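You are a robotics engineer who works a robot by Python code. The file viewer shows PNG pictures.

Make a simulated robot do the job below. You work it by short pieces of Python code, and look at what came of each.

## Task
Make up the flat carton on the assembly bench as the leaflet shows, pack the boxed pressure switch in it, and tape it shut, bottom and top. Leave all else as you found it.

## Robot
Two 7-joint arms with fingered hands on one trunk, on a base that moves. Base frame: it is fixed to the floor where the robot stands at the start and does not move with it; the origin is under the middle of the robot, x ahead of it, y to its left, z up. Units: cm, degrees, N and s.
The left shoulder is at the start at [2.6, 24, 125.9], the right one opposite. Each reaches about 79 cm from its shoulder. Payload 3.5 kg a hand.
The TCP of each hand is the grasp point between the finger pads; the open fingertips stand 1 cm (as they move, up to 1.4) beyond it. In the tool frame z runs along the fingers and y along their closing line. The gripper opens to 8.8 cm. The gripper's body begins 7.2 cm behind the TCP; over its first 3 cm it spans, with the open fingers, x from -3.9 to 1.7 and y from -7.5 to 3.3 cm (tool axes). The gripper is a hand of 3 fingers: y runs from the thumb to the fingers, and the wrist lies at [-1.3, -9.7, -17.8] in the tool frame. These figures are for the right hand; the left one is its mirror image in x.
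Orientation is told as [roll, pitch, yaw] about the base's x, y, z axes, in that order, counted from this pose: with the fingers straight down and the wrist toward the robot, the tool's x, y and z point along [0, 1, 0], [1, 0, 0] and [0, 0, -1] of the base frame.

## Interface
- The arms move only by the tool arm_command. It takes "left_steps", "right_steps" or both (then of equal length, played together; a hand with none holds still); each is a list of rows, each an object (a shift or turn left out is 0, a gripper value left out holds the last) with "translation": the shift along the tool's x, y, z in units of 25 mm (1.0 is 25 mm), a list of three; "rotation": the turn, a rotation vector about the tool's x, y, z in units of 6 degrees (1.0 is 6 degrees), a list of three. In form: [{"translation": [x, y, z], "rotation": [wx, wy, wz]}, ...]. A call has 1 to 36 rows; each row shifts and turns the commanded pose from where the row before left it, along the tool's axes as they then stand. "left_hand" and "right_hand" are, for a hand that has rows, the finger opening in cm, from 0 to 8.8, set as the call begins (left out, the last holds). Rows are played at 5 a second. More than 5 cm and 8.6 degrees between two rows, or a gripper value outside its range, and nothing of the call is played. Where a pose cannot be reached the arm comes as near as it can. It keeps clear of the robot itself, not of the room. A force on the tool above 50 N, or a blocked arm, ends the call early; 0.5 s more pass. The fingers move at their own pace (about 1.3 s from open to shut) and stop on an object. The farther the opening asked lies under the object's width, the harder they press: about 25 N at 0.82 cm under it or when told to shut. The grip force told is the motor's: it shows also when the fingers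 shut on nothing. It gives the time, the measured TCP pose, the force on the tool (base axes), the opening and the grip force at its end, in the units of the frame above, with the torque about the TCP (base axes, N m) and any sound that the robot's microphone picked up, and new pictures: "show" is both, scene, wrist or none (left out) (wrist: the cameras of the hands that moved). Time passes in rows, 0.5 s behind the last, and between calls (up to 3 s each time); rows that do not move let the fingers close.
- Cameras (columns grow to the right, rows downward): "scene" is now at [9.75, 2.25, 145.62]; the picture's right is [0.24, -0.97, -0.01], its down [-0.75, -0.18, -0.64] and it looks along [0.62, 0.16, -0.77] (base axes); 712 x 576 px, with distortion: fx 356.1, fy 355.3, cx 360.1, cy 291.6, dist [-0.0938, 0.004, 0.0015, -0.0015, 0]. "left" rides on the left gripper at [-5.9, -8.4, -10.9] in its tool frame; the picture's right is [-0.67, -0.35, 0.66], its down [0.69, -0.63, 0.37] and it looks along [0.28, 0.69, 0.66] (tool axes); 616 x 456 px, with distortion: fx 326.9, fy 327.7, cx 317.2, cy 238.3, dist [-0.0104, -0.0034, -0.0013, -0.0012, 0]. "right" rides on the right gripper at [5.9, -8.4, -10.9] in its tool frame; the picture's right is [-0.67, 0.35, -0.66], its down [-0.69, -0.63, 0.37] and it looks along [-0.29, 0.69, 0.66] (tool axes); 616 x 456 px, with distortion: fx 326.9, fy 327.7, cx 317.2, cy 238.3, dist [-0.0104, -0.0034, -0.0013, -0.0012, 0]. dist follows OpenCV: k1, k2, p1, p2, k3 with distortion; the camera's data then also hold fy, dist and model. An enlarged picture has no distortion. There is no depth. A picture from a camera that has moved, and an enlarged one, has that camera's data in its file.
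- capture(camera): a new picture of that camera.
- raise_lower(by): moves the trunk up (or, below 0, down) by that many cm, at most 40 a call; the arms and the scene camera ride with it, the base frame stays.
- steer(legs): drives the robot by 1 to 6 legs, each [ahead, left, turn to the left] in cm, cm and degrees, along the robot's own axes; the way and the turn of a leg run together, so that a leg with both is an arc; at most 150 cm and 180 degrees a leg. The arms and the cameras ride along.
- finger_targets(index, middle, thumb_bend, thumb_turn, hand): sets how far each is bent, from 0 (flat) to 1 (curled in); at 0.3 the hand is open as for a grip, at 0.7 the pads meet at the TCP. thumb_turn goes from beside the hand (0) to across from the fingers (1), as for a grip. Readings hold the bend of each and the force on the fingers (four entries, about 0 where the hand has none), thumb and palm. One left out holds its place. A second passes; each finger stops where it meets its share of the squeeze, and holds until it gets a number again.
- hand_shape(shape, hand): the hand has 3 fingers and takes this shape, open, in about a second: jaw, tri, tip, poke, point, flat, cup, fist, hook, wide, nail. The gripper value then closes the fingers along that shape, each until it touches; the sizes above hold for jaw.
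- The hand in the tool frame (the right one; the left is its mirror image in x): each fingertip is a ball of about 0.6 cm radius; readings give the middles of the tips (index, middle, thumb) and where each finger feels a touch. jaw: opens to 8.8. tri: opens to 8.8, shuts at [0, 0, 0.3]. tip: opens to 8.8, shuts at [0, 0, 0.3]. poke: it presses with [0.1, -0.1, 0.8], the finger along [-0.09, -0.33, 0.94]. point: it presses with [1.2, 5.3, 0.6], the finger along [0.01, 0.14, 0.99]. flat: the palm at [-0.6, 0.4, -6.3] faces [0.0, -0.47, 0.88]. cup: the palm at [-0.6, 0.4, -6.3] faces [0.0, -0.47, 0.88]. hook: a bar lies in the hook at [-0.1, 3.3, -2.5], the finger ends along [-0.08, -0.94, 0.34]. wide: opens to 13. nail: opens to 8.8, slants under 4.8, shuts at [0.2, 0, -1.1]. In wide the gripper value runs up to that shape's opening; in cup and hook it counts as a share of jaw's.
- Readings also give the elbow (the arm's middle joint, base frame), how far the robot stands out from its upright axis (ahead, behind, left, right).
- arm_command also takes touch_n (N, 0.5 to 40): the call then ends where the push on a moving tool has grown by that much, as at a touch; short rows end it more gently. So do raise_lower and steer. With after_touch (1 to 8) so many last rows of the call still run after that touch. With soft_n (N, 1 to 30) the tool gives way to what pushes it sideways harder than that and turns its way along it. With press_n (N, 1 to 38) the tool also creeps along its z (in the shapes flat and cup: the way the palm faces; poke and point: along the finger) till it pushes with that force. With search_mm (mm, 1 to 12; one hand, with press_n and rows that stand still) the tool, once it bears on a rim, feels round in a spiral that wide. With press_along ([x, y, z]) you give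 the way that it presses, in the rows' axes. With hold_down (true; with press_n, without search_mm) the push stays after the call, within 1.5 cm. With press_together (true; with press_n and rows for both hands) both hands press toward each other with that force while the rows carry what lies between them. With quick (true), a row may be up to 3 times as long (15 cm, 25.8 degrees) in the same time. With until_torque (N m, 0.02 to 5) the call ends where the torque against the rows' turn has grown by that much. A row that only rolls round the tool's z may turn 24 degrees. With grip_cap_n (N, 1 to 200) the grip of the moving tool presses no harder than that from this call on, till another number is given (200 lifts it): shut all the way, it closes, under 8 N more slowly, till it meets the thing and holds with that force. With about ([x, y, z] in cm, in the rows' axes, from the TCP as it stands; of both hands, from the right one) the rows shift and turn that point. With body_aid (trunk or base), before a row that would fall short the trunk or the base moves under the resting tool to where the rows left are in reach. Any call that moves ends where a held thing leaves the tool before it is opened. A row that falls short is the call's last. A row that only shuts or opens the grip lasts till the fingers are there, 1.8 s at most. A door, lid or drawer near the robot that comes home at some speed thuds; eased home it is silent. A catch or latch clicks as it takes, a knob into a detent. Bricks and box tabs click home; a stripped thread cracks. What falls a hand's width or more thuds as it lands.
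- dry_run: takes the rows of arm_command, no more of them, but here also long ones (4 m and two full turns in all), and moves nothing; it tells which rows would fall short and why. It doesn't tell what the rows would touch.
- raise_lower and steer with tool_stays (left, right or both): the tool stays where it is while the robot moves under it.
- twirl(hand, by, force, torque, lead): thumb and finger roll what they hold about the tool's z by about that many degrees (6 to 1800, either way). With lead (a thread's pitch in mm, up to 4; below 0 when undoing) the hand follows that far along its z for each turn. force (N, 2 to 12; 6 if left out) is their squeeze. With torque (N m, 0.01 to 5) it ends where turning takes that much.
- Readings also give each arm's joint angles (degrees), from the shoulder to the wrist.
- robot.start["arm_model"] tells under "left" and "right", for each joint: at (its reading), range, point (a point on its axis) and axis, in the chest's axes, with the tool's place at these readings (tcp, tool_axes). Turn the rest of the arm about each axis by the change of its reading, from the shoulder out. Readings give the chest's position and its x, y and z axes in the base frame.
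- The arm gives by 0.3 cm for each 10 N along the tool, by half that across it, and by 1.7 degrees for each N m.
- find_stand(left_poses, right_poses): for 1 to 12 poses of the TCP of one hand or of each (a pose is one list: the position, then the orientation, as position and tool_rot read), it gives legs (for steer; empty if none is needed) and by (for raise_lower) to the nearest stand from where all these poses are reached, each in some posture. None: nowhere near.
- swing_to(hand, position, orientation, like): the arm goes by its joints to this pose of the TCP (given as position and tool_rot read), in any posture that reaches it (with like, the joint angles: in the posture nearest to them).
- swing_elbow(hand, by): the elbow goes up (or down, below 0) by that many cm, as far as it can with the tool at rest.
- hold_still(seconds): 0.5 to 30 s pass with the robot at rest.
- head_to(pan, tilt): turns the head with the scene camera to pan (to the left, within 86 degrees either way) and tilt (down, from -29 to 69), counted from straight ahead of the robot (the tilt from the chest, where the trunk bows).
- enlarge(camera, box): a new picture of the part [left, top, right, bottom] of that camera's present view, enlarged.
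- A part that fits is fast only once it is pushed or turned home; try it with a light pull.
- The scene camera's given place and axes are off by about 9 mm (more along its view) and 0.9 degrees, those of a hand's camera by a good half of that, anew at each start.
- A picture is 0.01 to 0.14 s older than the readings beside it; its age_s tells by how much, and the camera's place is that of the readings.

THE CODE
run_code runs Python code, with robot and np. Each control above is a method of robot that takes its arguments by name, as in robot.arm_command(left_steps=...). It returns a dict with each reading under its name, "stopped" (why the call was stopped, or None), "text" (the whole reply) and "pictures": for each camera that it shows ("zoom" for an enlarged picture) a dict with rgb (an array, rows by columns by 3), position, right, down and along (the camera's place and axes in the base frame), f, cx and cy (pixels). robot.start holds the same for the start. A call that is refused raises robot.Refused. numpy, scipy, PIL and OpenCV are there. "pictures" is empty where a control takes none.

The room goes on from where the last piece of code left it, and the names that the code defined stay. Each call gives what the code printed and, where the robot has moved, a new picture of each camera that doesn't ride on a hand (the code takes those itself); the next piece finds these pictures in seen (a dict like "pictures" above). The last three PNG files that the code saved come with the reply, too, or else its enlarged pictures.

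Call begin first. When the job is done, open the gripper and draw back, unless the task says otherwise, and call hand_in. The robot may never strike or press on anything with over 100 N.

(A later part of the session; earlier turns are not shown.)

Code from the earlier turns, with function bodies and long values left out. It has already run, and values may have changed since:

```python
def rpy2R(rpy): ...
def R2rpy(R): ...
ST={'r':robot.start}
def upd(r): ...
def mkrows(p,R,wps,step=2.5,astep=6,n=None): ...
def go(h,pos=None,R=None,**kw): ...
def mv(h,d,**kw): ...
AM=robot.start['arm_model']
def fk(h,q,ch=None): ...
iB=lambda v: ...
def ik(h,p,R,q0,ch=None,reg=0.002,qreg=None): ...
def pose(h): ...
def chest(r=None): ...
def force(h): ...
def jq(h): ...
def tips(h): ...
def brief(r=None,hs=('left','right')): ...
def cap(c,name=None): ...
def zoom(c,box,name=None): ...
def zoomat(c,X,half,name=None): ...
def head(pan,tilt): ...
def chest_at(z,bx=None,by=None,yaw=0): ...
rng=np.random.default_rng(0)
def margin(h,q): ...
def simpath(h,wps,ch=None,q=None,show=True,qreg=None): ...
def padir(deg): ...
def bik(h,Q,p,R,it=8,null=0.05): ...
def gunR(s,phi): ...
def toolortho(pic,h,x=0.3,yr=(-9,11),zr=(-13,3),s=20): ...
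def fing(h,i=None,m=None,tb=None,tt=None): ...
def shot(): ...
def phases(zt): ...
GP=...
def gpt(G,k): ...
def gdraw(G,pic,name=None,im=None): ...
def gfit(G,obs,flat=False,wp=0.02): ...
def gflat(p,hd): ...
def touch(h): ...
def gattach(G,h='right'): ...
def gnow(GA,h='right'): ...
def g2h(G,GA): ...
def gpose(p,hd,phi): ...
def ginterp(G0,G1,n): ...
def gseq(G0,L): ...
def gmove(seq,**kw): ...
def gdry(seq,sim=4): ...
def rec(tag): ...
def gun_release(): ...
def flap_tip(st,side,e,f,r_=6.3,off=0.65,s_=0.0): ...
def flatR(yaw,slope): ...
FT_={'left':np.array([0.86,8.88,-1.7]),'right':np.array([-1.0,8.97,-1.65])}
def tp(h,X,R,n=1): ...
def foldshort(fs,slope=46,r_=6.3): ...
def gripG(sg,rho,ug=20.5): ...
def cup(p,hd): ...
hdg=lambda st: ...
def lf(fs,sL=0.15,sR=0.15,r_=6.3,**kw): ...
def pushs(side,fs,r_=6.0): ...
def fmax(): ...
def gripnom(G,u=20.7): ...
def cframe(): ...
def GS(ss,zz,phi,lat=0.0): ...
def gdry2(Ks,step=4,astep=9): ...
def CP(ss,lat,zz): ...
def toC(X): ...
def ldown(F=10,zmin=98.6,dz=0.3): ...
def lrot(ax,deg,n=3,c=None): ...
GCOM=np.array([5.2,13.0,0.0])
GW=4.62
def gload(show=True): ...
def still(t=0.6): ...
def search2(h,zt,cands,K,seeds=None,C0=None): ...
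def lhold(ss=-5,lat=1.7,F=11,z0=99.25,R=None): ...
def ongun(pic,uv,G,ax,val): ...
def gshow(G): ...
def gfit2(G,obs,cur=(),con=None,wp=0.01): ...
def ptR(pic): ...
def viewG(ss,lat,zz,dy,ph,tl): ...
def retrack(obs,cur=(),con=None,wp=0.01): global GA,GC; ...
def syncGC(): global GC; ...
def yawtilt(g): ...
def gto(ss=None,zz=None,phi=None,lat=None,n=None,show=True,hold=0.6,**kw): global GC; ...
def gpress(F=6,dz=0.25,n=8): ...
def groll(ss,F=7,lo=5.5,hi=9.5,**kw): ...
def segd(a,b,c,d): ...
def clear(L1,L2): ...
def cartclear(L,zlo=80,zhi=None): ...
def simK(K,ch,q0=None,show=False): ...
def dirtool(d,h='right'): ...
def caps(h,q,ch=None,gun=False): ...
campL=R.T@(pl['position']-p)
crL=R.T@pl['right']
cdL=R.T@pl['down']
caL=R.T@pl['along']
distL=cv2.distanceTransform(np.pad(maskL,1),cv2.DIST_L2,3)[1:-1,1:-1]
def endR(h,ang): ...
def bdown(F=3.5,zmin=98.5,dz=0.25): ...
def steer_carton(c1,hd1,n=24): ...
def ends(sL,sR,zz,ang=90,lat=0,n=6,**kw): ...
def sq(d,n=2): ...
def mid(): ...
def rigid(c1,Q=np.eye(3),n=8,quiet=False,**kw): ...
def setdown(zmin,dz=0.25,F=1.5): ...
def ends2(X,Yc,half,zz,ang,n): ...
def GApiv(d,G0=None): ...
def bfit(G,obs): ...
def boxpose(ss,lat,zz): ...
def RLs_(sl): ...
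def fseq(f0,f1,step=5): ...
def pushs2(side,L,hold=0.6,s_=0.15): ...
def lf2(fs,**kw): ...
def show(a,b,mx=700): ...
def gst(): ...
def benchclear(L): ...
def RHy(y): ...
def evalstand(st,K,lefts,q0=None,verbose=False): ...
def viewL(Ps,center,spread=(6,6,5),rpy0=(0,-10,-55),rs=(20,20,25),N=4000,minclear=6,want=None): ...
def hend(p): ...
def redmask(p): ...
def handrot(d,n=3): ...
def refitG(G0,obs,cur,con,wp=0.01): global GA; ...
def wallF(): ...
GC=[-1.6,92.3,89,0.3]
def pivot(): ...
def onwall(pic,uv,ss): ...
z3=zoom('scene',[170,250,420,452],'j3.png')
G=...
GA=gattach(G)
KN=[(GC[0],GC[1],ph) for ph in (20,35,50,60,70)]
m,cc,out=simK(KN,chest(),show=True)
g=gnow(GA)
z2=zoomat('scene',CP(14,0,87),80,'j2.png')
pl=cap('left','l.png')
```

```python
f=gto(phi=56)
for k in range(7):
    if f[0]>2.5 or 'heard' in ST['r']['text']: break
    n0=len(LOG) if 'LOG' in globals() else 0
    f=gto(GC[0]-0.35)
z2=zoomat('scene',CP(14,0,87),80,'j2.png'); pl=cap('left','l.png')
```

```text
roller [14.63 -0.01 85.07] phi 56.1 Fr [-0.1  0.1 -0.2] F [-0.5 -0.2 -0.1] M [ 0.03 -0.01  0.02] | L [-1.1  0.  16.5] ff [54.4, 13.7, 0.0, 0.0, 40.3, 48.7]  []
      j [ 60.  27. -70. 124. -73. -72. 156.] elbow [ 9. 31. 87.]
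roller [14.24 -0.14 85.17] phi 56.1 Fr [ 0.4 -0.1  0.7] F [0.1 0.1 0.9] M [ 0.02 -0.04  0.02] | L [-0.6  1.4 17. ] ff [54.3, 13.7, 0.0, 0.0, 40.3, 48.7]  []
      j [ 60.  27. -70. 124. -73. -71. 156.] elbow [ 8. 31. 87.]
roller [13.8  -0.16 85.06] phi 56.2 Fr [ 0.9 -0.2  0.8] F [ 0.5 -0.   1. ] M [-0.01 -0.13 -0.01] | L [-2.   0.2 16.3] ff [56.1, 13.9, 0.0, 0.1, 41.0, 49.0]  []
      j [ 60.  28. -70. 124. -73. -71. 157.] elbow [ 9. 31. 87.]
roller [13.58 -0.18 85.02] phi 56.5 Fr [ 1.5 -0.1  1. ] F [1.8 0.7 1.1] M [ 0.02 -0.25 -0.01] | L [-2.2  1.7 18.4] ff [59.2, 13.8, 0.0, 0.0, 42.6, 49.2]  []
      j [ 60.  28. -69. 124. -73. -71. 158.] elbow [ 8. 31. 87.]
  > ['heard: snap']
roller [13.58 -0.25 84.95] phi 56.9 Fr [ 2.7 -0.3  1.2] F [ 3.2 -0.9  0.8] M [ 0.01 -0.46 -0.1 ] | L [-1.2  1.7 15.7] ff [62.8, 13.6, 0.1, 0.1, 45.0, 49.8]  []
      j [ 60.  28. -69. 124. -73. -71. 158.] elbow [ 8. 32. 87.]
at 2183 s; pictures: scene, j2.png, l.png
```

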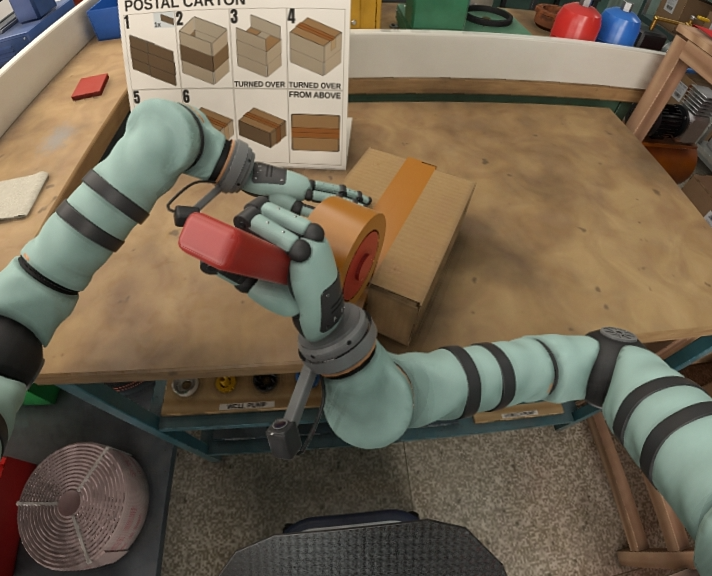

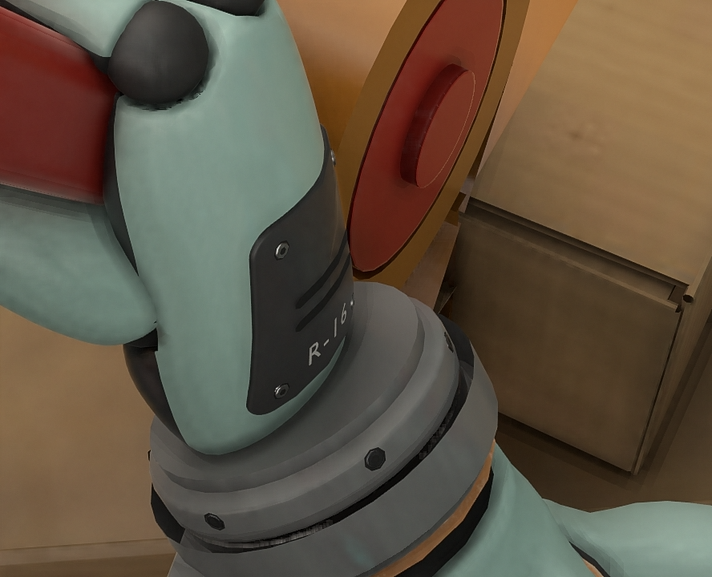

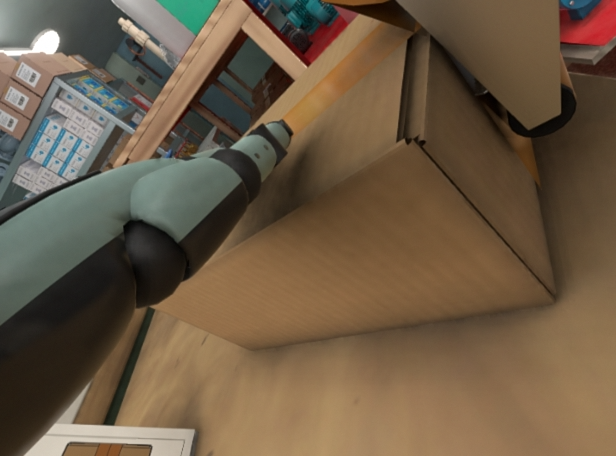

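```python
gto(GC[0]+3.0,GC[1]+0.5); pl=cap('left','l0.png')
gto(GC[0]+1.0,93.5,70); print(clear(caps('right',jq('right'),gun=True),caps('left',jq('left'))),benchclear(caps('right',jq('right'),gun=True)[:4]))
mv('left',[0,0,3.2],step=0.4,quiet=True); mv('left',[-2,12,8],step=2,quiet=True)
go('left',[60,45,105],rpy2R([-2,-10,-64]))
pl=cap('left','l.png'); zl=zoomat('left',CP(10,0,88),110,'l2.png')
```

```text
roller [16.12 -0.18 85.58] phi 56.1 Fr [-0.2  0.2 -0.4] F [ 0.1  0.6 -0.5] M [ 0.02  0.01 -0.01] | L [-0.9  1.  16. ] ff [55.5, 13.8, 0.1, 0.0, 41.7, 49.1]  []
      j [ 60.  25. -71. 125. -72. -72. 153.] elbow [ 9. 30. 87.]
roller [17.21 -0.13 93.27] phi 69.8 Fr [ 0.2 -0.   1.1] F [-0.3 -0.2  1.1] M [ 0.06 -0.02  0.  ] | L [-1.2  0.9 16.9] ff [52.4, 14.0, 0.0, 0.0, 39.8, 49.2]  []
      j [ 64.  19. -54. 132. -46. -72. 140.] elbow [ 9. 27. 88.]
(np.float64(10.4), 'roll', 'hand') (np.float64(3.1), 'upper')
t=2196.1 stopped=None
 left: p=[ 60.04  45.05 104.96] rpy=[ -1.9 -10.1 -64.1] F=[-0.2  0.1 -0.7] M=[ 0.04 -0.01 -0.04] w=0.0 g=0.0 ff=[0.1, 0.0, 0.0, 0.0, 0.0, 0.0] j=[ 56  90 -12 116 145 -81   5] elb=[ 35.  73. 110.]
  > stops so far: 3, the hardest at 52 N
at 2196 s; pictures: scene, l0.png, l.png, l2.png
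```

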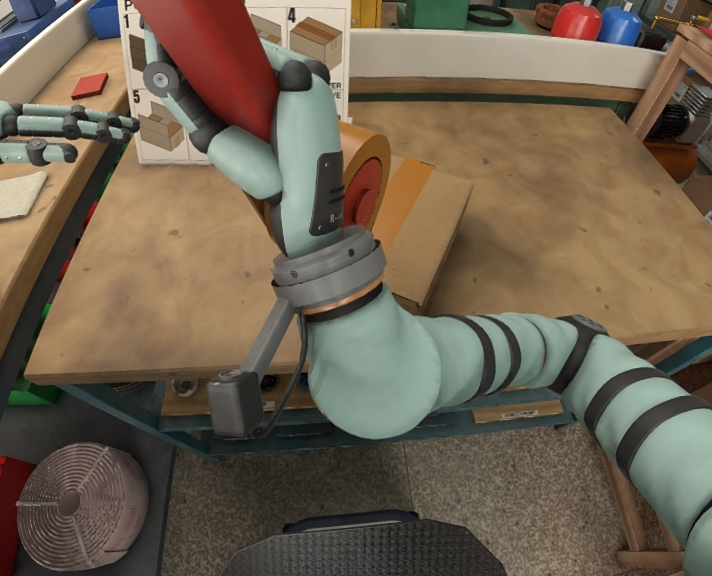

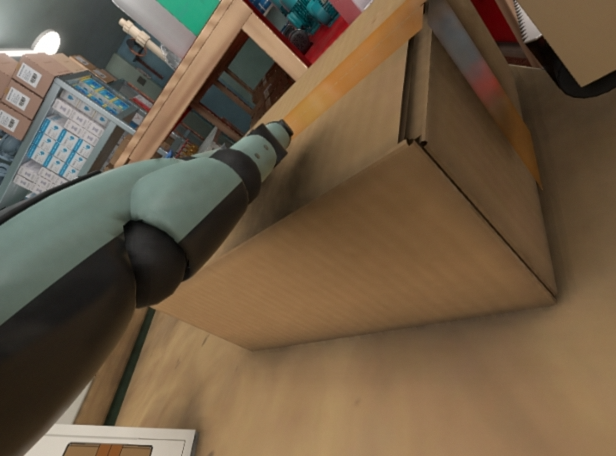

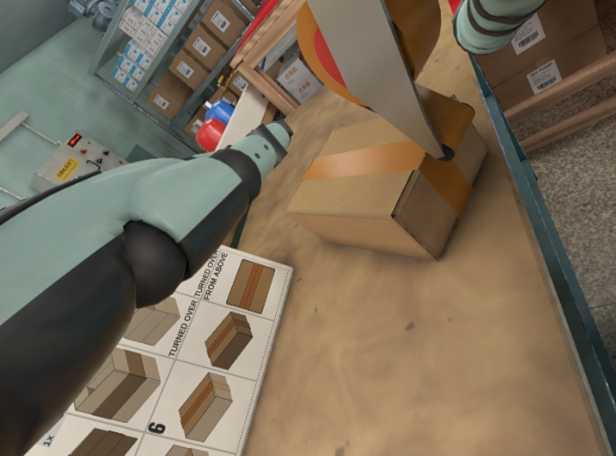

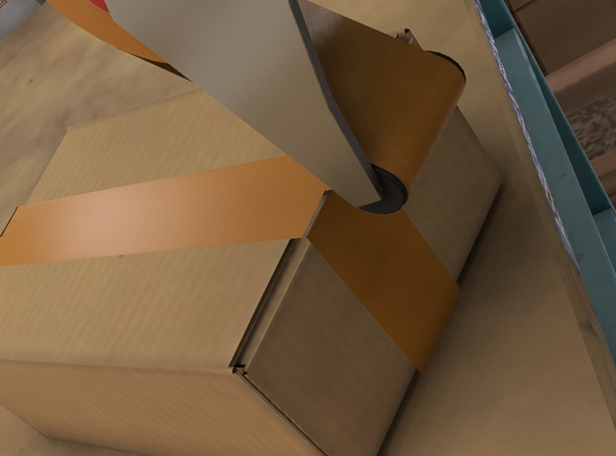

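```python
print(GCOM,GW,GA,pivot())
g=gnow(GA); p,R=pose('right'); P=fk('right',jq('right'))[2]
tg=lambda X:(g[1].T@(np.array(X)-g[0])).round(1)
print('tcp',tg(p),'palm',tg(p+R@[0,0,-7]),'flange',tg(p+R@[0,-4.5,-11]),'wrist',tg(P[5]),'cam',tg(p+R@[5.9,-8.4,-10.9]),'tips',[tg(x) for x in tips('right')]); print(g[1].T@R)
for hd in (150,160,170,180,190):
    u=padir(hd); Gd=gflat([51.3-20.7*u[0]-3.65*padir(hd-90)[0],-21.5],hd); pd_,Rd_=g2h(Gd,GA)
    print(hd,Gd[0].round(1),'com',gpt(Gd,GCOM).round(1),'palm',(pd_+Rd_@[0,0,-7]).round(1),'flange',(pd_+Rd_@[0,-4.5,-11]).round(1),'wrist',(pd_+Rd_@[-1.3,-9.7,-17.8]).round(1),'cam',(pd_+Rd_@[5.9,-8.4,-10.9]).round(1))
```

```text
[ 5.2 13.   0. ] 4.62 (array([-14.19, -15.17, -12.14]), array([[-0.64,  0.76,  0.1 ],
       [ 0.74,  0.59,  0.32],
       [ 0.19,  0.28, -0.94]])) [ 11.9 -16.   38.8]
tcp [ 4.4 23.1 -5.2] palm [ 3.1 21.1  1.4] flange [-1.  17.4  3.7] wrist [-5.3 11.6  8.6] cam [-7.6 19.6  3. ] tips [array([ 2.7, 21.9, -2.2]), array([ 3.3, 20.7, -2.2]), array([ 3.1, 26.2, -2.6])]
[[-0.64  0.74  0.19]
 [ 0.76  0.59  0.28]
 [ 0.1   0.32 -0.94]]
150 [ 67.4 -21.5  83. ] com [ 58.7 -10.5  83. ] palm [50.7 -8.2 84.4] flange [ 51.9 -13.6  86.7] wrist [ 54.9 -20.3  91.3] cam [ 46.6 -18.3  86. ]
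160 [ 69.5 -21.5  83. ] com [ 59.1 -12.2  83. ] palm [ 50.7 -11.3  84.4] flange [ 52.9 -16.5  86.7] wrist [ 57.  -22.5  91.3] cam [ 48.5 -22.   86. ]
170 [ 71.1 -21.5  83. ] com [ 59.2 -14.1  83. ] palm [ 50.8 -14.7  84.4] flange [ 53.8 -19.4  86.7] wrist [ 58.9 -24.7  91.3] cam [ 50.4 -25.6  86. ]
180 [ 72.  -21.5  83. ] com [ 59.  -16.3  83. ] palm [ 50.9 -18.4  84.4] flange [ 54.6 -22.5  86.7] wrist [ 60.6 -26.8  91.3] cam [ 52.4 -29.1  86. ]
190 [ 72.3 -21.5  83. ] com [ 58.6 -18.6  83. ] palm [ 51.  -22.1  84.4] flange [ 55.4 -25.5  86.7] wrist [ 62.  -28.7  91.3] cam [ 54.3 -32.4  86. ]
at 2196 s; pictures: none, as the robot has not moved
```

```python
upd(robot.raise_lower(by=113-chest()[0][2])); brief(); g=gnow(GA); print(g[0],toC(g[0]))
seq=gseq(g,[((g[0]+[0,-3,1],g[1]),2),((np.array([66,-14,100.]),gunR(padir(150),95)),12)])
q=jq('right')
for g_ in seq[1::3]+[seq[-1]]:
    q=simpath('right',[g2h(g_,GA)],q=q,show=False); print(q.round(0),cartclear(caps('right',q,gun=True)),benchclear(caps('right',q,gun=True)[:4]))
print(robot.dry_run(right_steps=mkrows(*pose('right'),[(*g2h(g_,GA),1) for g_ in seq]))['text'][:200])
```

```text
t=2197.4 stopped=None
 left: p=[ 60.06  44.97 111.52] rpy=[ -2.1  -9.7 -64.1] F=[-0.8 -0.   0.2] M=[ 0.03 -0.01  0.02] w=0.0 g=0.1 ff=[0.0, 0.0, 0.0, 0.1, 0.0, 0.1] j=[ 58  84 -20 111 142 -83   4] elb=[ 35.  73. 116.]
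 right: p=[ 55.87  29.05 123.05] rpy=[123.3 -53.8 -63.6] F=[ 0.5  0.4 -4. ] M=[0.28 0.04 0.03] w=2.8 g=77.6 ff=[52.0, 14.2, 0.0, 0.1, 39.5, 48.7] j=[ 59  21 -55 127 -48 -70 147] elb=[47. -6. 97.]
  > stops so far: 3, the hardest at 52 N
[56.43 22.65 99.87] [17.11 -0.26 99.87]
[ 55.  23. -49. 131. -47. -64. 143.] (np.float64(12.5), 'fore') (np.float64(11.2), 'upper')
[ 41.  28. -29. 135. -40. -46. 138.] (np.float64(15.2), 'fore') (np.float64(12.0), 'upper')
[ 34.  33. -10. 131. -25. -32. 134.] (np.float64(19.1), 'fore') (np.float64(14.4), 'upper')
[ 30.  40.   3. 121. -10. -20. 129.] (np.float64(23.6), 'fore') (np.float64(16.9), 'upper')
[ 30.  49.   8. 105.   3.  -8. 125.] (np.float64(28.2), 'fore') (np.float64(19.4), 'fore')
[ 30.  49.   8. 105.   6.  -8. 122.] (np.float64(28.2), 'fore') (np.float64(19.3), 'fore')
every row is in reach
right fingertips at the last pose, as now bent (base frame): [[72.6, 0.0, 121.4], [73.1, -0.1, 120.2], [73.5, 0.2, 125.7]]
at 2197 s; pictures: scene
```

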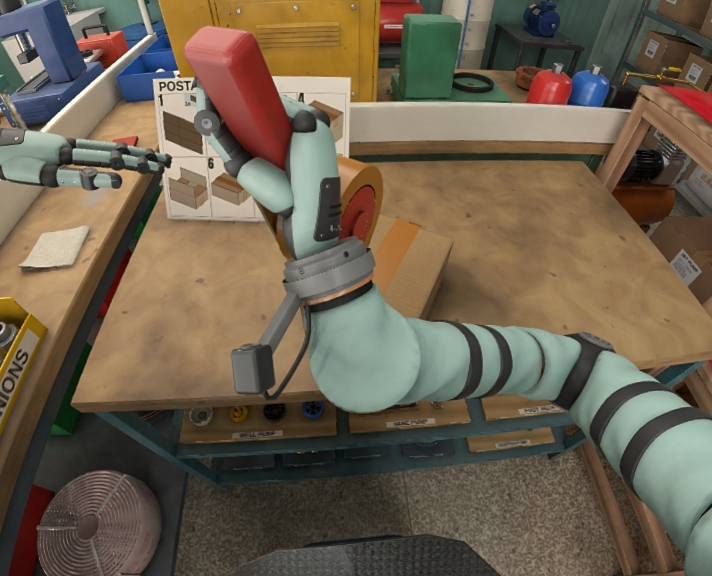

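```python
seq=gseq(g,[((g[0]+[0,-3,1],g[1]),2),((np.array([64,-14,98.]),gunR(padir(150),62)),12)])
q=jq('right')
for g_ in seq[1::3]+[seq[-1]]:
    q=simpath('right',[g2h(g_,GA)],q=q,show=False); print(q.round(0),cartclear(caps('right',q,gun=True)),benchclear(caps('right',q,gun=True)[:4]))
gmove(seq); gst()
z=zoomat('scene',CP(0,0,88),110,'j1.png')
```

```text
[ 55.  23. -49. 131. -47. -64. 143.] (np.float64(12.5), 'fore') (np.float64(11.2), 'upper')
[ 42.  33. -36. 137. -52. -47. 145.] (np.float64(15.0), 'fore') (np.float64(12.7), 'upper')
[ 28.  36. -17. 137. -65. -26. 155.] (np.float64(17.1), 'fore') (np.float64(16.7), 'upper')
[ 20.  16.  11. 131. -70.  16. 142.] (np.float64(20.6), 'fore') (np.float64(16.3), 'fore')
[ 20.  20.  24. 122. -53.  31. 127.] (np.float64(25.3), 'fore') (np.float64(15.7), 'fore')
[ 20.  22.  23. 121. -49.  29. 124.] (np.float64(25.4), 'fore') (np.float64(15.9), 'fore')
t=2201.5 stopped=None
 right: p=[ 60.58  -6.19 120.4 ] rpy=[132.  -59.5 -69.9] F=[-0.3 -0.  -4.2] M=[0.29 0.1  0.01] w=2.78 g=78.2 ff=[50.7, 14.7, 0.1, 0.0, 41.1, 49.4] j=[ 22  14  28 122 -66  36 135] elb=[ 31. -10.  86.]
  > stops so far: 3, the hardest at 52 N
['right_touch: [[1.08, 2.13, -6.41], [-0.72, -1.11, -3.98], [2.35, -0.23, -3.27]]'] [0.91, 0.93, 0.95, 0.73] [[0.53, -0.99, -3.5], [-0.83, -1.26, -3.72], [3.4, 1.73, -1.93]]
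   ff [50.7, 14.7, 0.0, 0.1, 41.1, 49.4] [326. 126.] F [ 1.4  0.1 -4. ] M [0.26 0.14 0.03]
at 2202 s; pictures: scene, j1.png
```

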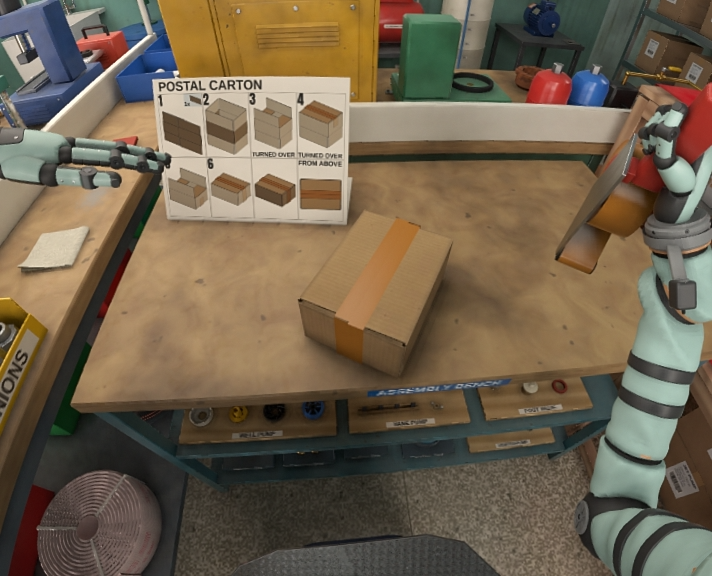

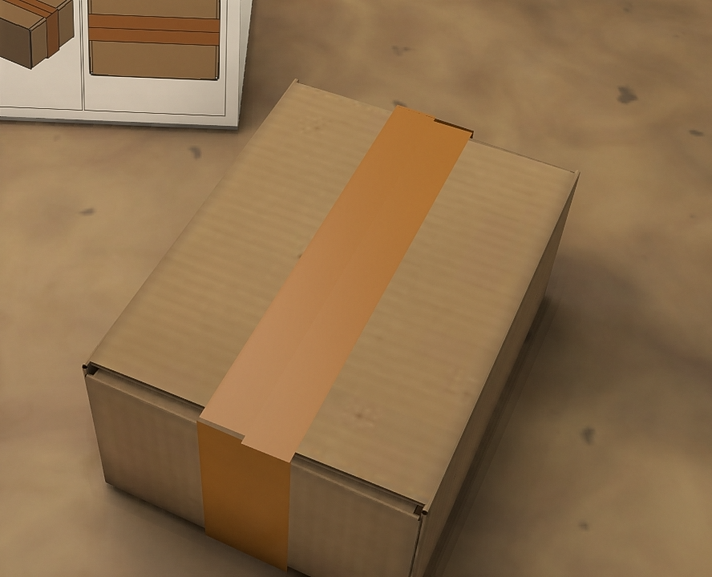

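```python
Wc=CP(-12.4,0,86.5); Lr=caps('right',jq('right'),gun=True); RESV=[]
for st in ((15,22,113,0),(21,14,113,0),(21,8,113,0),(21,14,113,-15)):
    c,C=chest_at(st[2],st[0],st[1],st[3]); PP=[];RS=[];info=[]
    for k in range(80000):
        R_=rpy2R([rng.uniform(-70,40),rng.uniform(0,85),rng.uniform(-160,-30)]); cpos=CP(rng.uniform(-26,-15),rng.uniform(-14,8),rng.uniform(100,122)); p_=cpos-R_@campL; d=R_.T@(Wc-cpos)
        if d@caL<5: continue
        u=317+327*(d@crL)/(d@caL); v=238+327*(d@cdL)/(d@caL)
        if not(0<u<615 and 0<v<455) or distL[int(v),int(u)]<45: continue
        tip=p_+R_@FT_['left']; cs=(-12.4-toC(cpos)[0])/np.linalg.norm(d)
        if cs<0.2 or tip[2]<96 or (tip[0]>88 and tip[1]>10 and tip[2]<111) or (cpos[0]>88 and cpos[1]>10 and cpos[2]<112): continue
        PP.append(C.T@(p_-c)); RS.append(C.T@R_); info.append((round(cs,2),R2rpy(R_).round(0),p_.round(0),round(u),round(v),p_,R_))
        if len(PP)>1200: break
    Q,e,P=bik('left',np.tile([80,40,-35,60,120,-100,-10.],(len(PP),1)),np.array(PP),np.array(RS),it=40)
    rg=np.array(AM['left']['range']); mg=np.minimum(np.minimum(Q-rg[:,0],rg[:,1]-Q).min(1),np.minimum(np.abs(Q[:,5])-15,Q[:,3]-25))
    ok=np.nonzero((e<0.3)&(mg>8)&(Q[:,5]<0))[0]; print(st,len(PP),len(ok))
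    for i in sorted(ok,key=lambda i:-info[i][0])[:4]:
        L=caps('left',Q[i],(c,C)); print('  ',len(RESV),info[i][:5],Q[i].round(0),round(mg[i]),cartclear(L),(info[i][5]+info[i][6]@FT_['left']).round(0)); RESV.append((st,info[i][5],info[i][6],Q[i]))
```

```text
(15, 22, 113, 0) 1201 0
(21, 14, 113, 0) 1201 0
(21, 8, 113, 0) 1201 0
(21, 14, 113, -15) 1201 0
at 2202 s; pictures: none, as the robot has not moved
```

```python
g=gnow(GA); rg=np.array(AM['right']['range'])
for st in ((15,22,113,0),(15.3,12,114,0),(12,12,120,0)):
  ch=chest_at(st[2],st[0],st[1],st[3]); dY=st[1]-22
  for hd,Y in ((172,-14),(172,-20),(182,-16)):
    u=padir(hd); Gd=gflat([51.1-20.7*u[0]-3.65*padir(hd-90)[0],Y+dY*0.7],hd); Gh=(Gd[0]+[0,0,9],Gd[1]); g_0=(g[0]+[st[0]-15,dY,st[2]-113],g[1])
    seq=gseq(g_0,[(Gh,20),(Gd,3)]); q=jq('right'); mm=99; bc=(99,''); o=[]
    for g_ in seq:
        p_,R_=g2h(g_,GA); q,e=ik('right',p_,R_,q,ch,qreg=0.8*q+0.2*np.r_[35,35,-10,80,q[4:]*0.8]); mm=min(mm,margin('right',q) if e<0.2 else -e); L=caps('right',q,ch,gun=True); bc=min(bc,benchclear(L[:4])); o.append(q)
    print(st,hd,Y,round(mm),bc,o[6].round(0),o[13].round(0),o[-1].round(0))
```

```text
(15, 22, 113, 0) 172 -14 23 (np.float64(2.3), 'hand') [ 17.  43.   8. 114. -44.  63.  97.] [ 23.  66. -15. 107. -57.  91.  69.] [ 32.  64. -40.  90. -94. 109.  43.]
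(15, 22, 113, 0) 172 -20 23 (np.float64(2.3), 'hand') [ 16.  44.  11. 112. -43.  67.  96.] [ 20.  68. -12. 101. -59. 100.  63.] [ 31.  68. -39.  82. -97. 117.  30.]
(15, 22, 113, 0) 182 -16 23 (np.float64(2.2), 'hand') [ 16.  43.  10. 112. -43.  71.  93.] [ 22.  67. -15. 101. -62. 108.  56.] [  36.   66.  -44.   81. -104.  125.   21.]
(15.3, 12, 114, 0) 172 -14 24 (np.float64(2.3), 'hand') [ 17.  42.   6. 115. -44.  62.  97.] [ 24.  64. -19. 108. -57.  87.  71.] [ 33.  61. -42.  91. -94. 104.  48.]
(15.3, 12, 114, 0) 172 -20 24 (np.float64(2.3), 'hand') [ 16.  43.   9. 112. -44.  66.  95.] [ 21.  66. -15. 103. -58.  96.  65.] [ 31.  65. -40.  85. -96. 112.  36.]
(15.3, 12, 114, 0) 182 -16 24 (np.float64(2.2), 'hand') [ 16.  43.   8. 112. -44.  70.  92.] [ 23.  65. -18. 102. -62. 103.  59.] [  36.   63.  -45.   83. -103.  121.   27.]
(12, 12, 120, 0) 172 -14 28 (np.float64(2.3), 'hand') [ 17.  41.   2. 107. -46.  66.  91.] [ 28.  58. -27.  95. -62.  92.  63.] [ 39.  49. -51.  66. -98. 109.  35.]
(12, 12, 120, 0) 172 -20 28 (np.float64(2.3), 'hand') [ 17.  42.   4. 105. -45.  70.  90.] [ 26.  61. -25.  90. -63. 101.  57.] [  39.   52.  -50.   59. -101.  117.   22.]
(12, 12, 120, 0) 182 -16 28 (np.float64(2.2), 'hand') [ 17.  41.   3. 104. -45.  74.  87.] [ 29.  60. -28.  89. -67. 109.  50.] [  43.   49.  -55.   55. -108.  124.   12.]
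at 2202 s; pictures: none, as the robot has not moved
```

```python
hd=172; u=padir(hd); Gd=gflat([51.1-20.7*u[0]-3.65*padir(hd-90)[0],-15],hd); Gh=(Gd[0]+[0,0,10],Gd[1]); print(Gd[0])
seq=gseq(gnow(GA),[(Gh,22)])
print([np.round(min(gpt(g_,k)[2] for k in ('roller','rollerb','plateo','pk','hend',[11.5,10.6,-2.4],[6.14,5.2,-2.4])),1) for g_ in seq[::3]])
print(robot.dry_run(right_steps=mkrows(*pose('right'),[(*g2h(g_,GA),1) for g_ in seq]))['text'][:200])
head(-28,45)
gmove(seq); gst()
Gn=gnow(GA); zg=zoomat('scene',gpt(Gn,'hub')+[-3,0,-1],120,'gun.png'); gdraw(Gn,zg,'d.png'); pr2=cap('right','r.png')
```

```text
[ 71.09 -15.    83.  ]
[np.float64(97.5), np.float64(96.4), np.float64(95.2), np.float64(94.1), np.float64(93.0), np.float64(92.0), np.float64(91.1), np.float64(90.0)]
every row is in reach
right fingertips at the last pose, as now bent (base frame): [[50.6, 0.8, 90.8], [51.8, 1.4, 90.7], [46.4, 1.0, 90.4]]
t=2208.8 stopped=None
 right: p=[48.84 -7.64 87.64] rpy=[  7.1 -18.4 120. ] F=[-0.7 -0.8 -4. ] M=[ 0.02  0.48 -0.01] w=2.77 g=68.4 ff=[44.6, 17.3, 0.1, 0.0, 34.0, 40.4] j=[ 28  67 -23  99 -99 124  49] elb=[ 32. -28. 102.]
  > stops so far: 3, the hardest at 52 N
['right_touch: [[1.12, 2.11, -6.55], [-0.77, -1.04, -3.85], [2.33, 0.02, -3.33]]'] [0.9, 0.92, 0.97, 0.73] [[0.53, -0.94, -3.35], [-0.82, -1.16, -3.54], [3.38, 1.92, -2.02]]
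   ff [44.6, 17.3, 0.0, 0.1, 34.0, 40.4] [331. 120.] F [-0.2 -0.6 -4. ] M [0.01 0.48 0.  ]
at 2210 s; pictures: scene, gun.png, d.png, r.png
```

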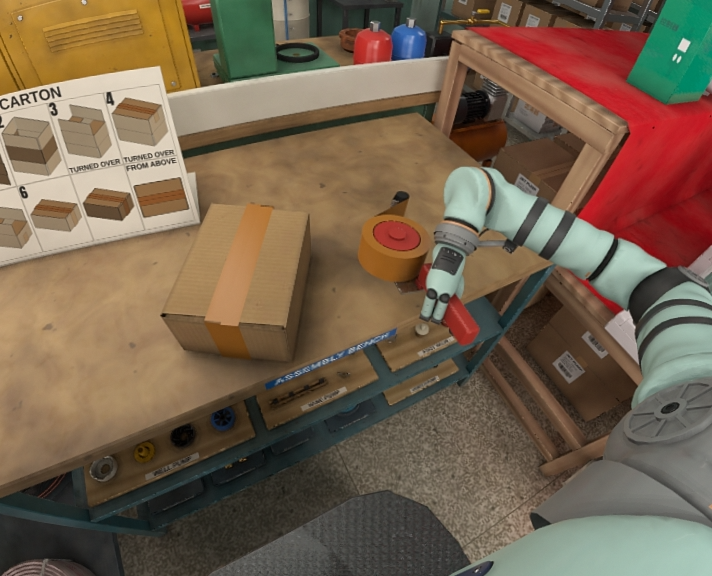

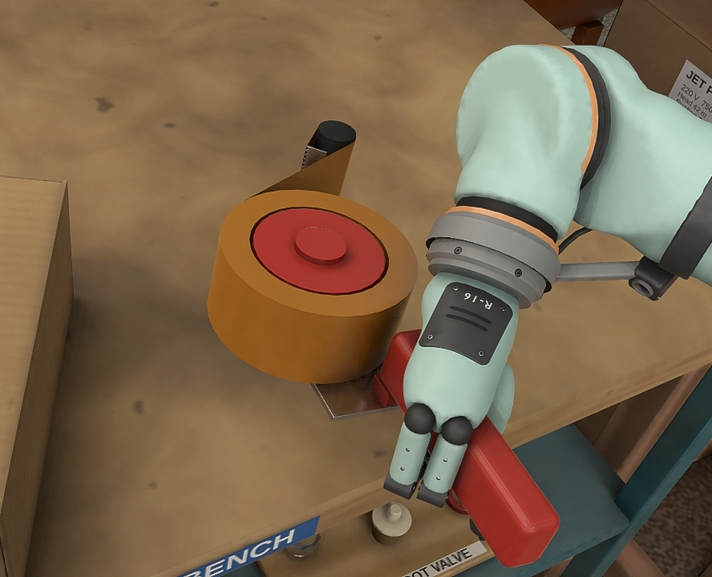

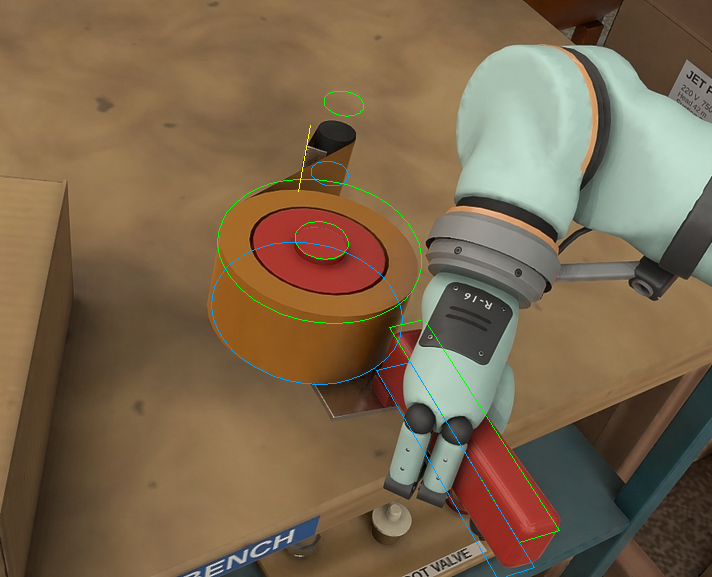

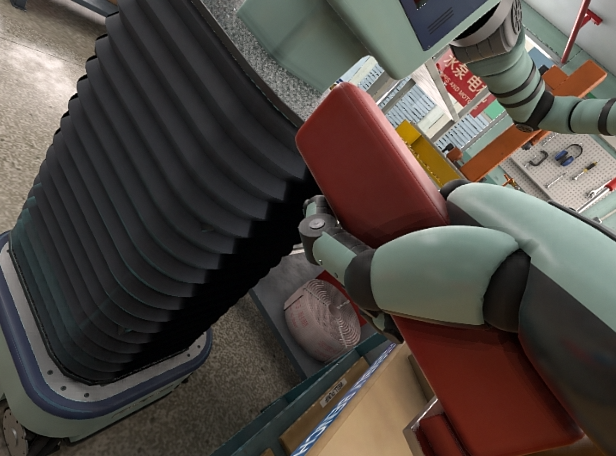

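```python
GP['plate']=[7.1,17.9,-2.7]
G=gfit2(Gn,[(zg,(336,131),'roller'),(zg,(321,243),'hub'),(zg,(334,417),'plate'),(pr2,hend(pr2),'heR')],[(zg,(300,381),'rm'),(zg,(245,363),'rm'),(zg,(219,238),'rp'),(zg,(330,314),'rp'),(zg,(300,190),'rp'),(zg,(417,265),'rp')],wp=0.003); gdraw(G,zg,'d.png'); print(G); GA=gattach(G); print(pivot())
g=G; tg=lambda X:(g[1].T@(np.array(X)-g[0])).round(1); print([tg(x) for x in tips('right')])
pd_,Rd_=g2h(Gd,GA); q=simpath('right',[g2h((Gd[0]+[0,0,5],Gd[1]),GA),(pd_,Rd_)])
for a,b,r_,n in caps('right',q,gun=True): print(n,a.round(1),b.round(1),r_)
print([gpt(Gd,tg(x)).round(1) for x in tips('right')], gpt(Gd,GCOM))
```

```text
res [ 0.23  0.02 -0.18  0.01 -0.06 -0.29 -0.27 -0.19  0.02 -0.03  0.1  -0.
 -0.07 -0.17] d [ 0.53  0.16 -0.12  7.69  4.42 -1.46]
roller [-15.17  24.69  90.3 ] phi 6.0 axis yaw 7.7 tilt 81.2
(array([ 71.41, -15.31,  90.3 ]), array([[ 0.17, -0.98,  0.08],
       [ 0.98,  0.15, -0.13],
       [ 0.12,  0.1 ,  0.99]]))
[ 9.2 -7.3 40. ]
[array([ 2.2, 22.3, -2.2]), array([ 2.9, 21.1, -2.2]), array([ 2.7, 26.5, -2.7])]
   [48.72 -8.31 82.64] [  27.   66.  -27.  100. -105.  116.   50.] err 0.0 m 44 elb [ 32. -28. 102.]
   [48.72 -8.31 77.64] [  27.   63.  -32.   95. -108.  112.   46.] err 0.0 m 49 elb [ 32. -27. 100.]
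upper [ 21.7  -2.5 113.3] [ 31.9 -27.5  99.6] 6.5
fore [ 31.9 -27.5  99.6] [ 58.  -17.3  93.3] 5.5
hand [ 58.  -17.3  93.3] [ 53.  -13.1  87.7] 4.5
cam [ 50.1 -19.5  87.5] [ 52.9 -17.9  90.3] 2.6
handle [55.7 -9.5 83. ] [43.8 -7.8 83. ] 2.2
roll [ 61.1 -10.2  83. ] [61.8 -5.  83. ] 3.4
roll [64.  -7.9 83. ] [58.9 -7.2 83. ] 3.4
fist [49.4 -8.7 81.6] [ 46.7 -10.2  80.9] 4.2
[array([49.3, -9.7, 80.8]), array([50.6, -9.2, 80.8]), array([45.2, -8.6, 80.3])] [58.94 -8.04 83.  ]
at 2210 s; pictures: d.png
```

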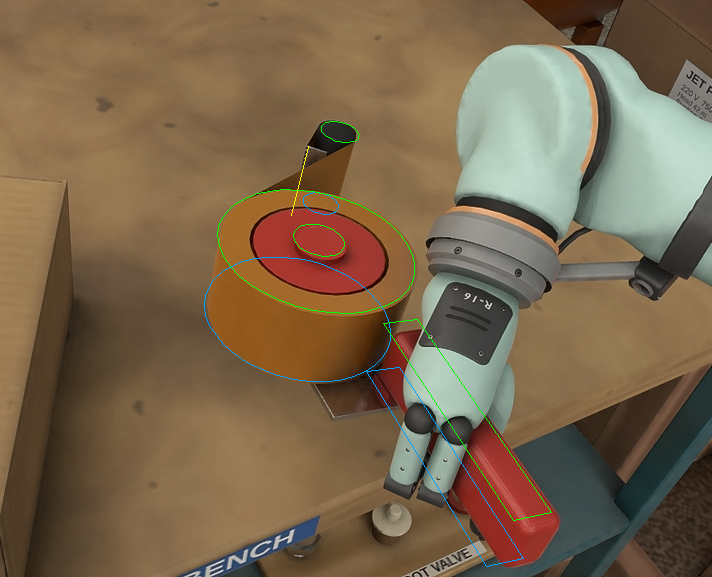

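```python
Gd=(Gd[0]+[0.4,0,0],Gd[1])
gmove(gseq(gnow(GA),[((Gd[0]+[0,0,5],Gd[1]),5),((Gd[0]+[0,0,2.5],Gd[1]),3)]))
for k in range(12):
    mv('right',[0,0,-0.5],quiet=True); still(0.6); M=iB(ST['r']['right_moment']); print(pose('right')[0][2].round(2),force('right').round(1),M.round(2))
    if force('right')[2]>-1.0: break
Gn=gnow(GA); print(Gn[0]); zg=zoomat('scene',gpt(Gn,'hub')+[-3,0,-1],110,'gun.png'); gdraw(Gn,zg,'d.png')
```

```text
t=2211.8 stopped=None
 right: p=[49.08 -8.37 80.06] rpy=[  6.2  -9.5 121.4] F=[-0.6  0.1 -4. ] M=[-0.01  0.46  0.03] w=2.79 g=67.1 ff=[43.5, 17.6, 0.0, 0.1, 32.8, 40.3] j=[  27   64  -29   98 -108  115   48] elb=[ 31. -28. 100.]
  > stops so far: 3, the hardest at 52 N
79.6 [ 0.6  0.4 -3.2] [-0.04  0.45  0.04]
79.05 [-0.3  0.2 -4.1] [-0.02  0.44  0.01]
78.74 [-0.2  0.5 -3.2] [ 0.02  0.48 -0.02]
78.19 [ 0.4 -0.3 -4. ] [-0.03  0.46  0.03]
77.82 [ 0.6  0.6 -3.3] [-0.    0.43 -0.02]
77.63 [-2.3 -0.8  5.2] [ 0.2  -0.12 -0.05]
[ 71.38 -15.01  83.4 ]
at 2219 s; pictures: scene, gun.png, d.png
```

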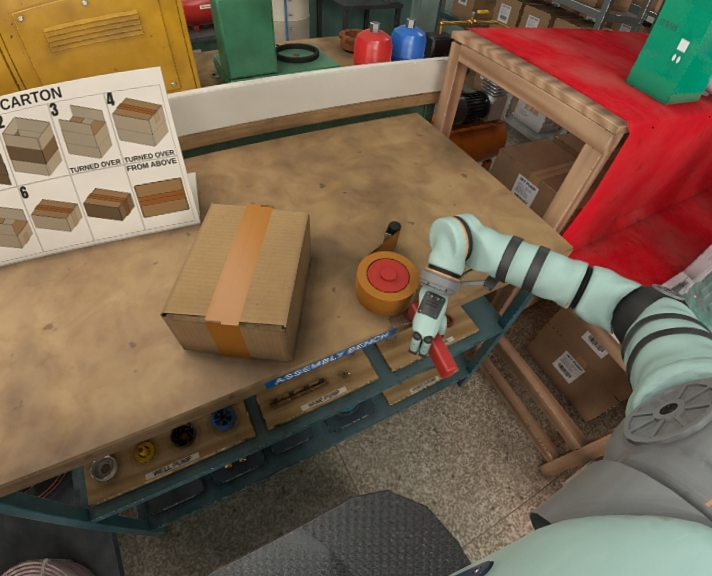

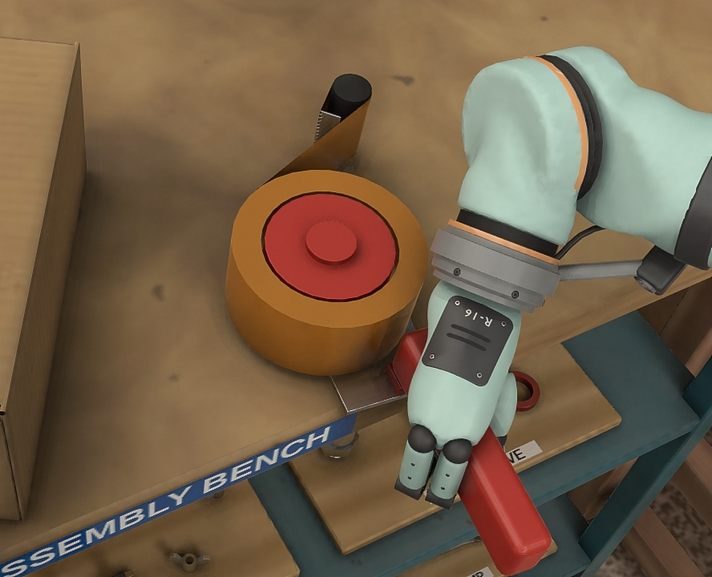

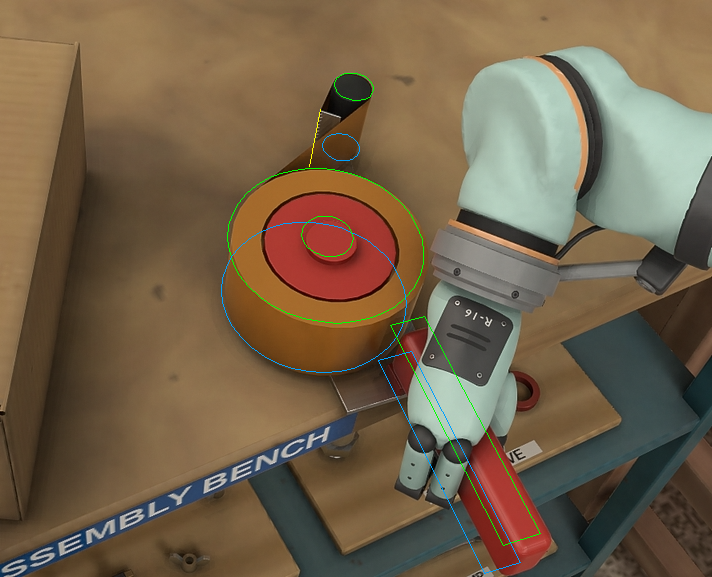

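```python
mv('right',[0,0,0.12],quiet=True); still(0.5); print(force('right'))
fing('right',None,None,0.4,0.62); print(force('right')); zg=zoomat('scene',gpt(Gn,'hub')+[-3,0,-1],110,'gun0.png')
fing('right',0.7,0.7); print(force('right')); fing('right',0.36,0.36,0.36,0.65); brief(hs=('right',))
zg=zoomat('scene',gpt(Gn,'hub')+[-3,0,-1],110,'gun.png'); pr2=cap('right','r.png')
```

```text
[-1.02  0.51  2.8 ]
{'thumb_bend': 0.4, 'thumb_turn': 0.62} -> [0.91, 0.93, 0.38, 0.56] [[0.54, -1.05, -3.45], [-0.81, -1.24, -3.73], [5.49, -4.59, -1.47]] [26.0, 16.1, 0.1, 0.1, 0.0, 42.2]
[-0.49  0.1   4.2 ]
{'index': 0.7, 'middle': 0.7} -> [0.84, 0.78, 0.38, 0.6] [[0.22, -1.46, -2.04], [-0.94, -0.42, -1.11], [5.45, -4.73, -1.53]] [2.9, 0.0, 0.1, 0.1, 0.1, 5.6]
[-1.79 -0.25  4.3 ]
{'index': 0.36, 'middle': 0.36, 'thumb_bend': 0.36, 'thumb_turn': 0.65} -> [0.46, 0.37, 0.35, 0.65] [[0.51, 3.31, 0.3], [-0.93, 4.2, 0.39], [4.29, -4.41, -0.54]] [0.0, 0.1, 0.1, 0.1, 0.0, 6.2]
t=2223.2 stopped=None
 right: p=[49.06 -8.03 77.63] rpy=[  6.   -9.6 121.5] F=[-2.6 -0.1  6.9] M=[-0.01 -0.18  0.01] w=7.14 g=3.6 ff=[0.0, 0.1, 0.1, 0.1, 0.0, 6.2] j=[  27   62  -31   94 -109  113   46] elb=[ 31. -27. 100.]
  > stops so far: 3, the hardest at 52 N
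at 2223 s; pictures: scene, gun0.png, gun.png, r.png
```

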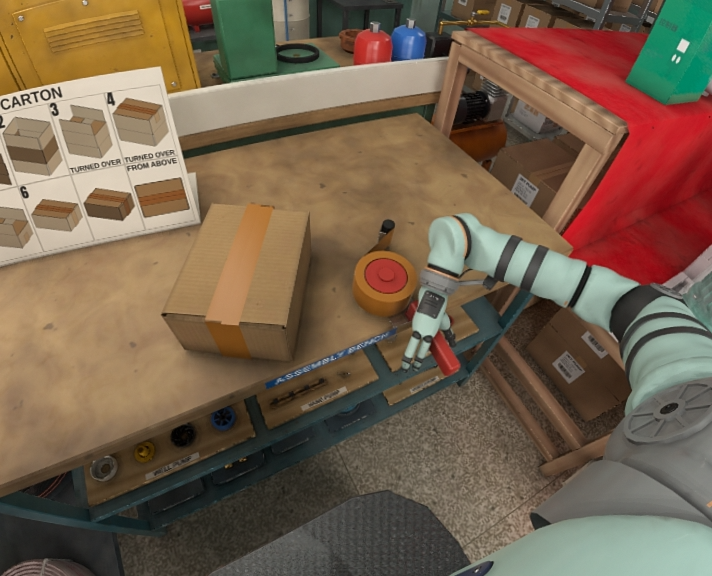

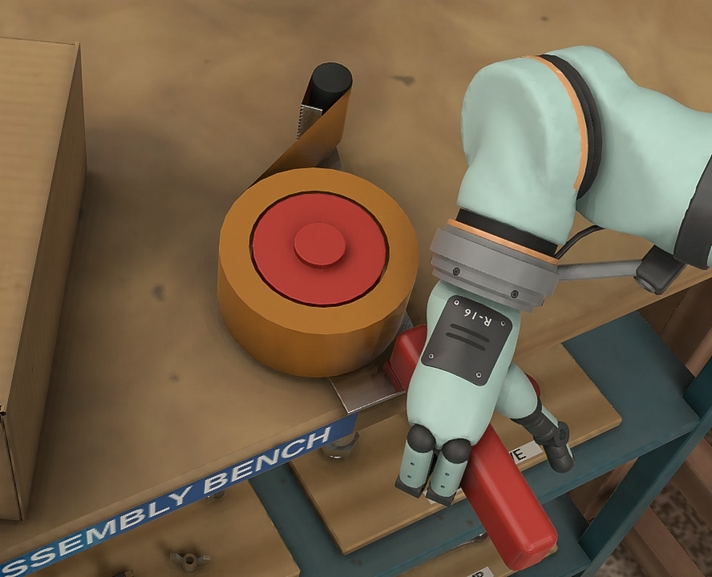

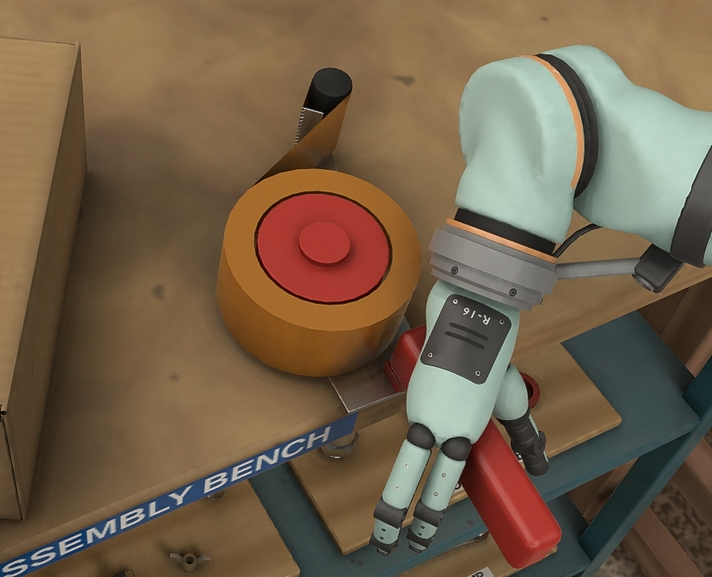

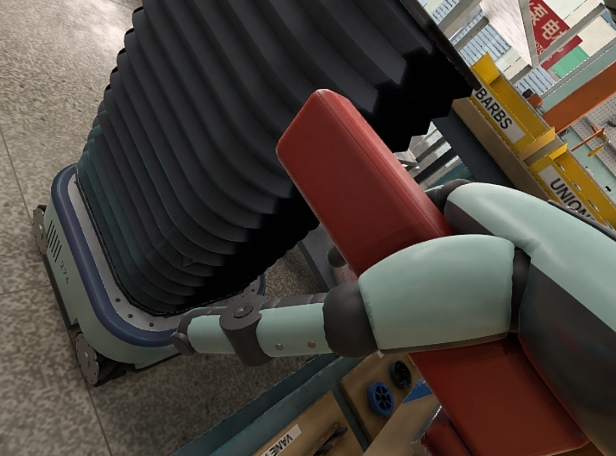

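```python
mv('right',[0,0,0.9],step=0.15,quiet=True); still(0.5); print(force('right'),ST['r']['right_finger forces'])
fing('right',0.3,0.3,0.33,0.65)
g=gflat([71.4,-14.2],174); tg=lambda X:(g[1].T@(np.array(X)-g[0])).round(1); print([tg(x) for x in tips('right')])
p,R=pose('right')
for k in range(3):
    r=mv('right',-R[:,2]*1.2+[0,0,1.5],step=0.5,quiet=True,touch_n=3); print(force('right').round(1),ST['r']['right_finger forces'],r['stopped'],[tg(x) for x in tips('right')])
    if r['stopped']: break
zg=zoomat('scene',gpt(Gn,'hub')+[-3,0,-1],110,'gun.png')
```

```text
[ 0.59  0.39 -0.1 ] [0.0, 0.0, 0.0, 0.0, 0.1, 0.0]
{'index': 0.3, 'middle': 0.3, 'thumb_bend': 0.33, 'thumb_turn': 0.65} -> [0.31, 0.3, 0.34, 0.69] [[0.54, 4.91, 0.18], [-0.9, 5.05, 0.37], [4.34, -4.82, -0.72]] [0.1, 0.0, 0.0, 0.1, 0.0, 0.1]
[array([ 7.1, 26.2, -4.1]), array([ 8.1, 25.2, -4.4]), array([-2.9, 23.2, -4.4])]
[-0.1 -0.2 -0.4] [0.0, 0.0, 0.0, 0.1, 0.0, 0.1] None [array([ 7. , 25.9, -1.3]), array([ 8.1, 24.9, -1.6]), array([-3. , 22.9, -1.7])]
[-0.4  1.   0.2] [0.0, 0.0, 0.1, 0.0, 0.0, 0.0] None [array([ 7. , 25.9,  1.3]), array([ 8. , 24.9,  1. ]), array([-3. , 22.9,  1. ])]
[-0.1  0.  -0.4] [0.0, 0.1, 0.0, 0.0, 0.0, 0.0] None [array([ 7. , 25.6,  4.1]), array([ 8. , 24.6,  3.8]), array([-3. , 22.6,  3.7])]
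at 2231 s; pictures: scene, gun.png
```

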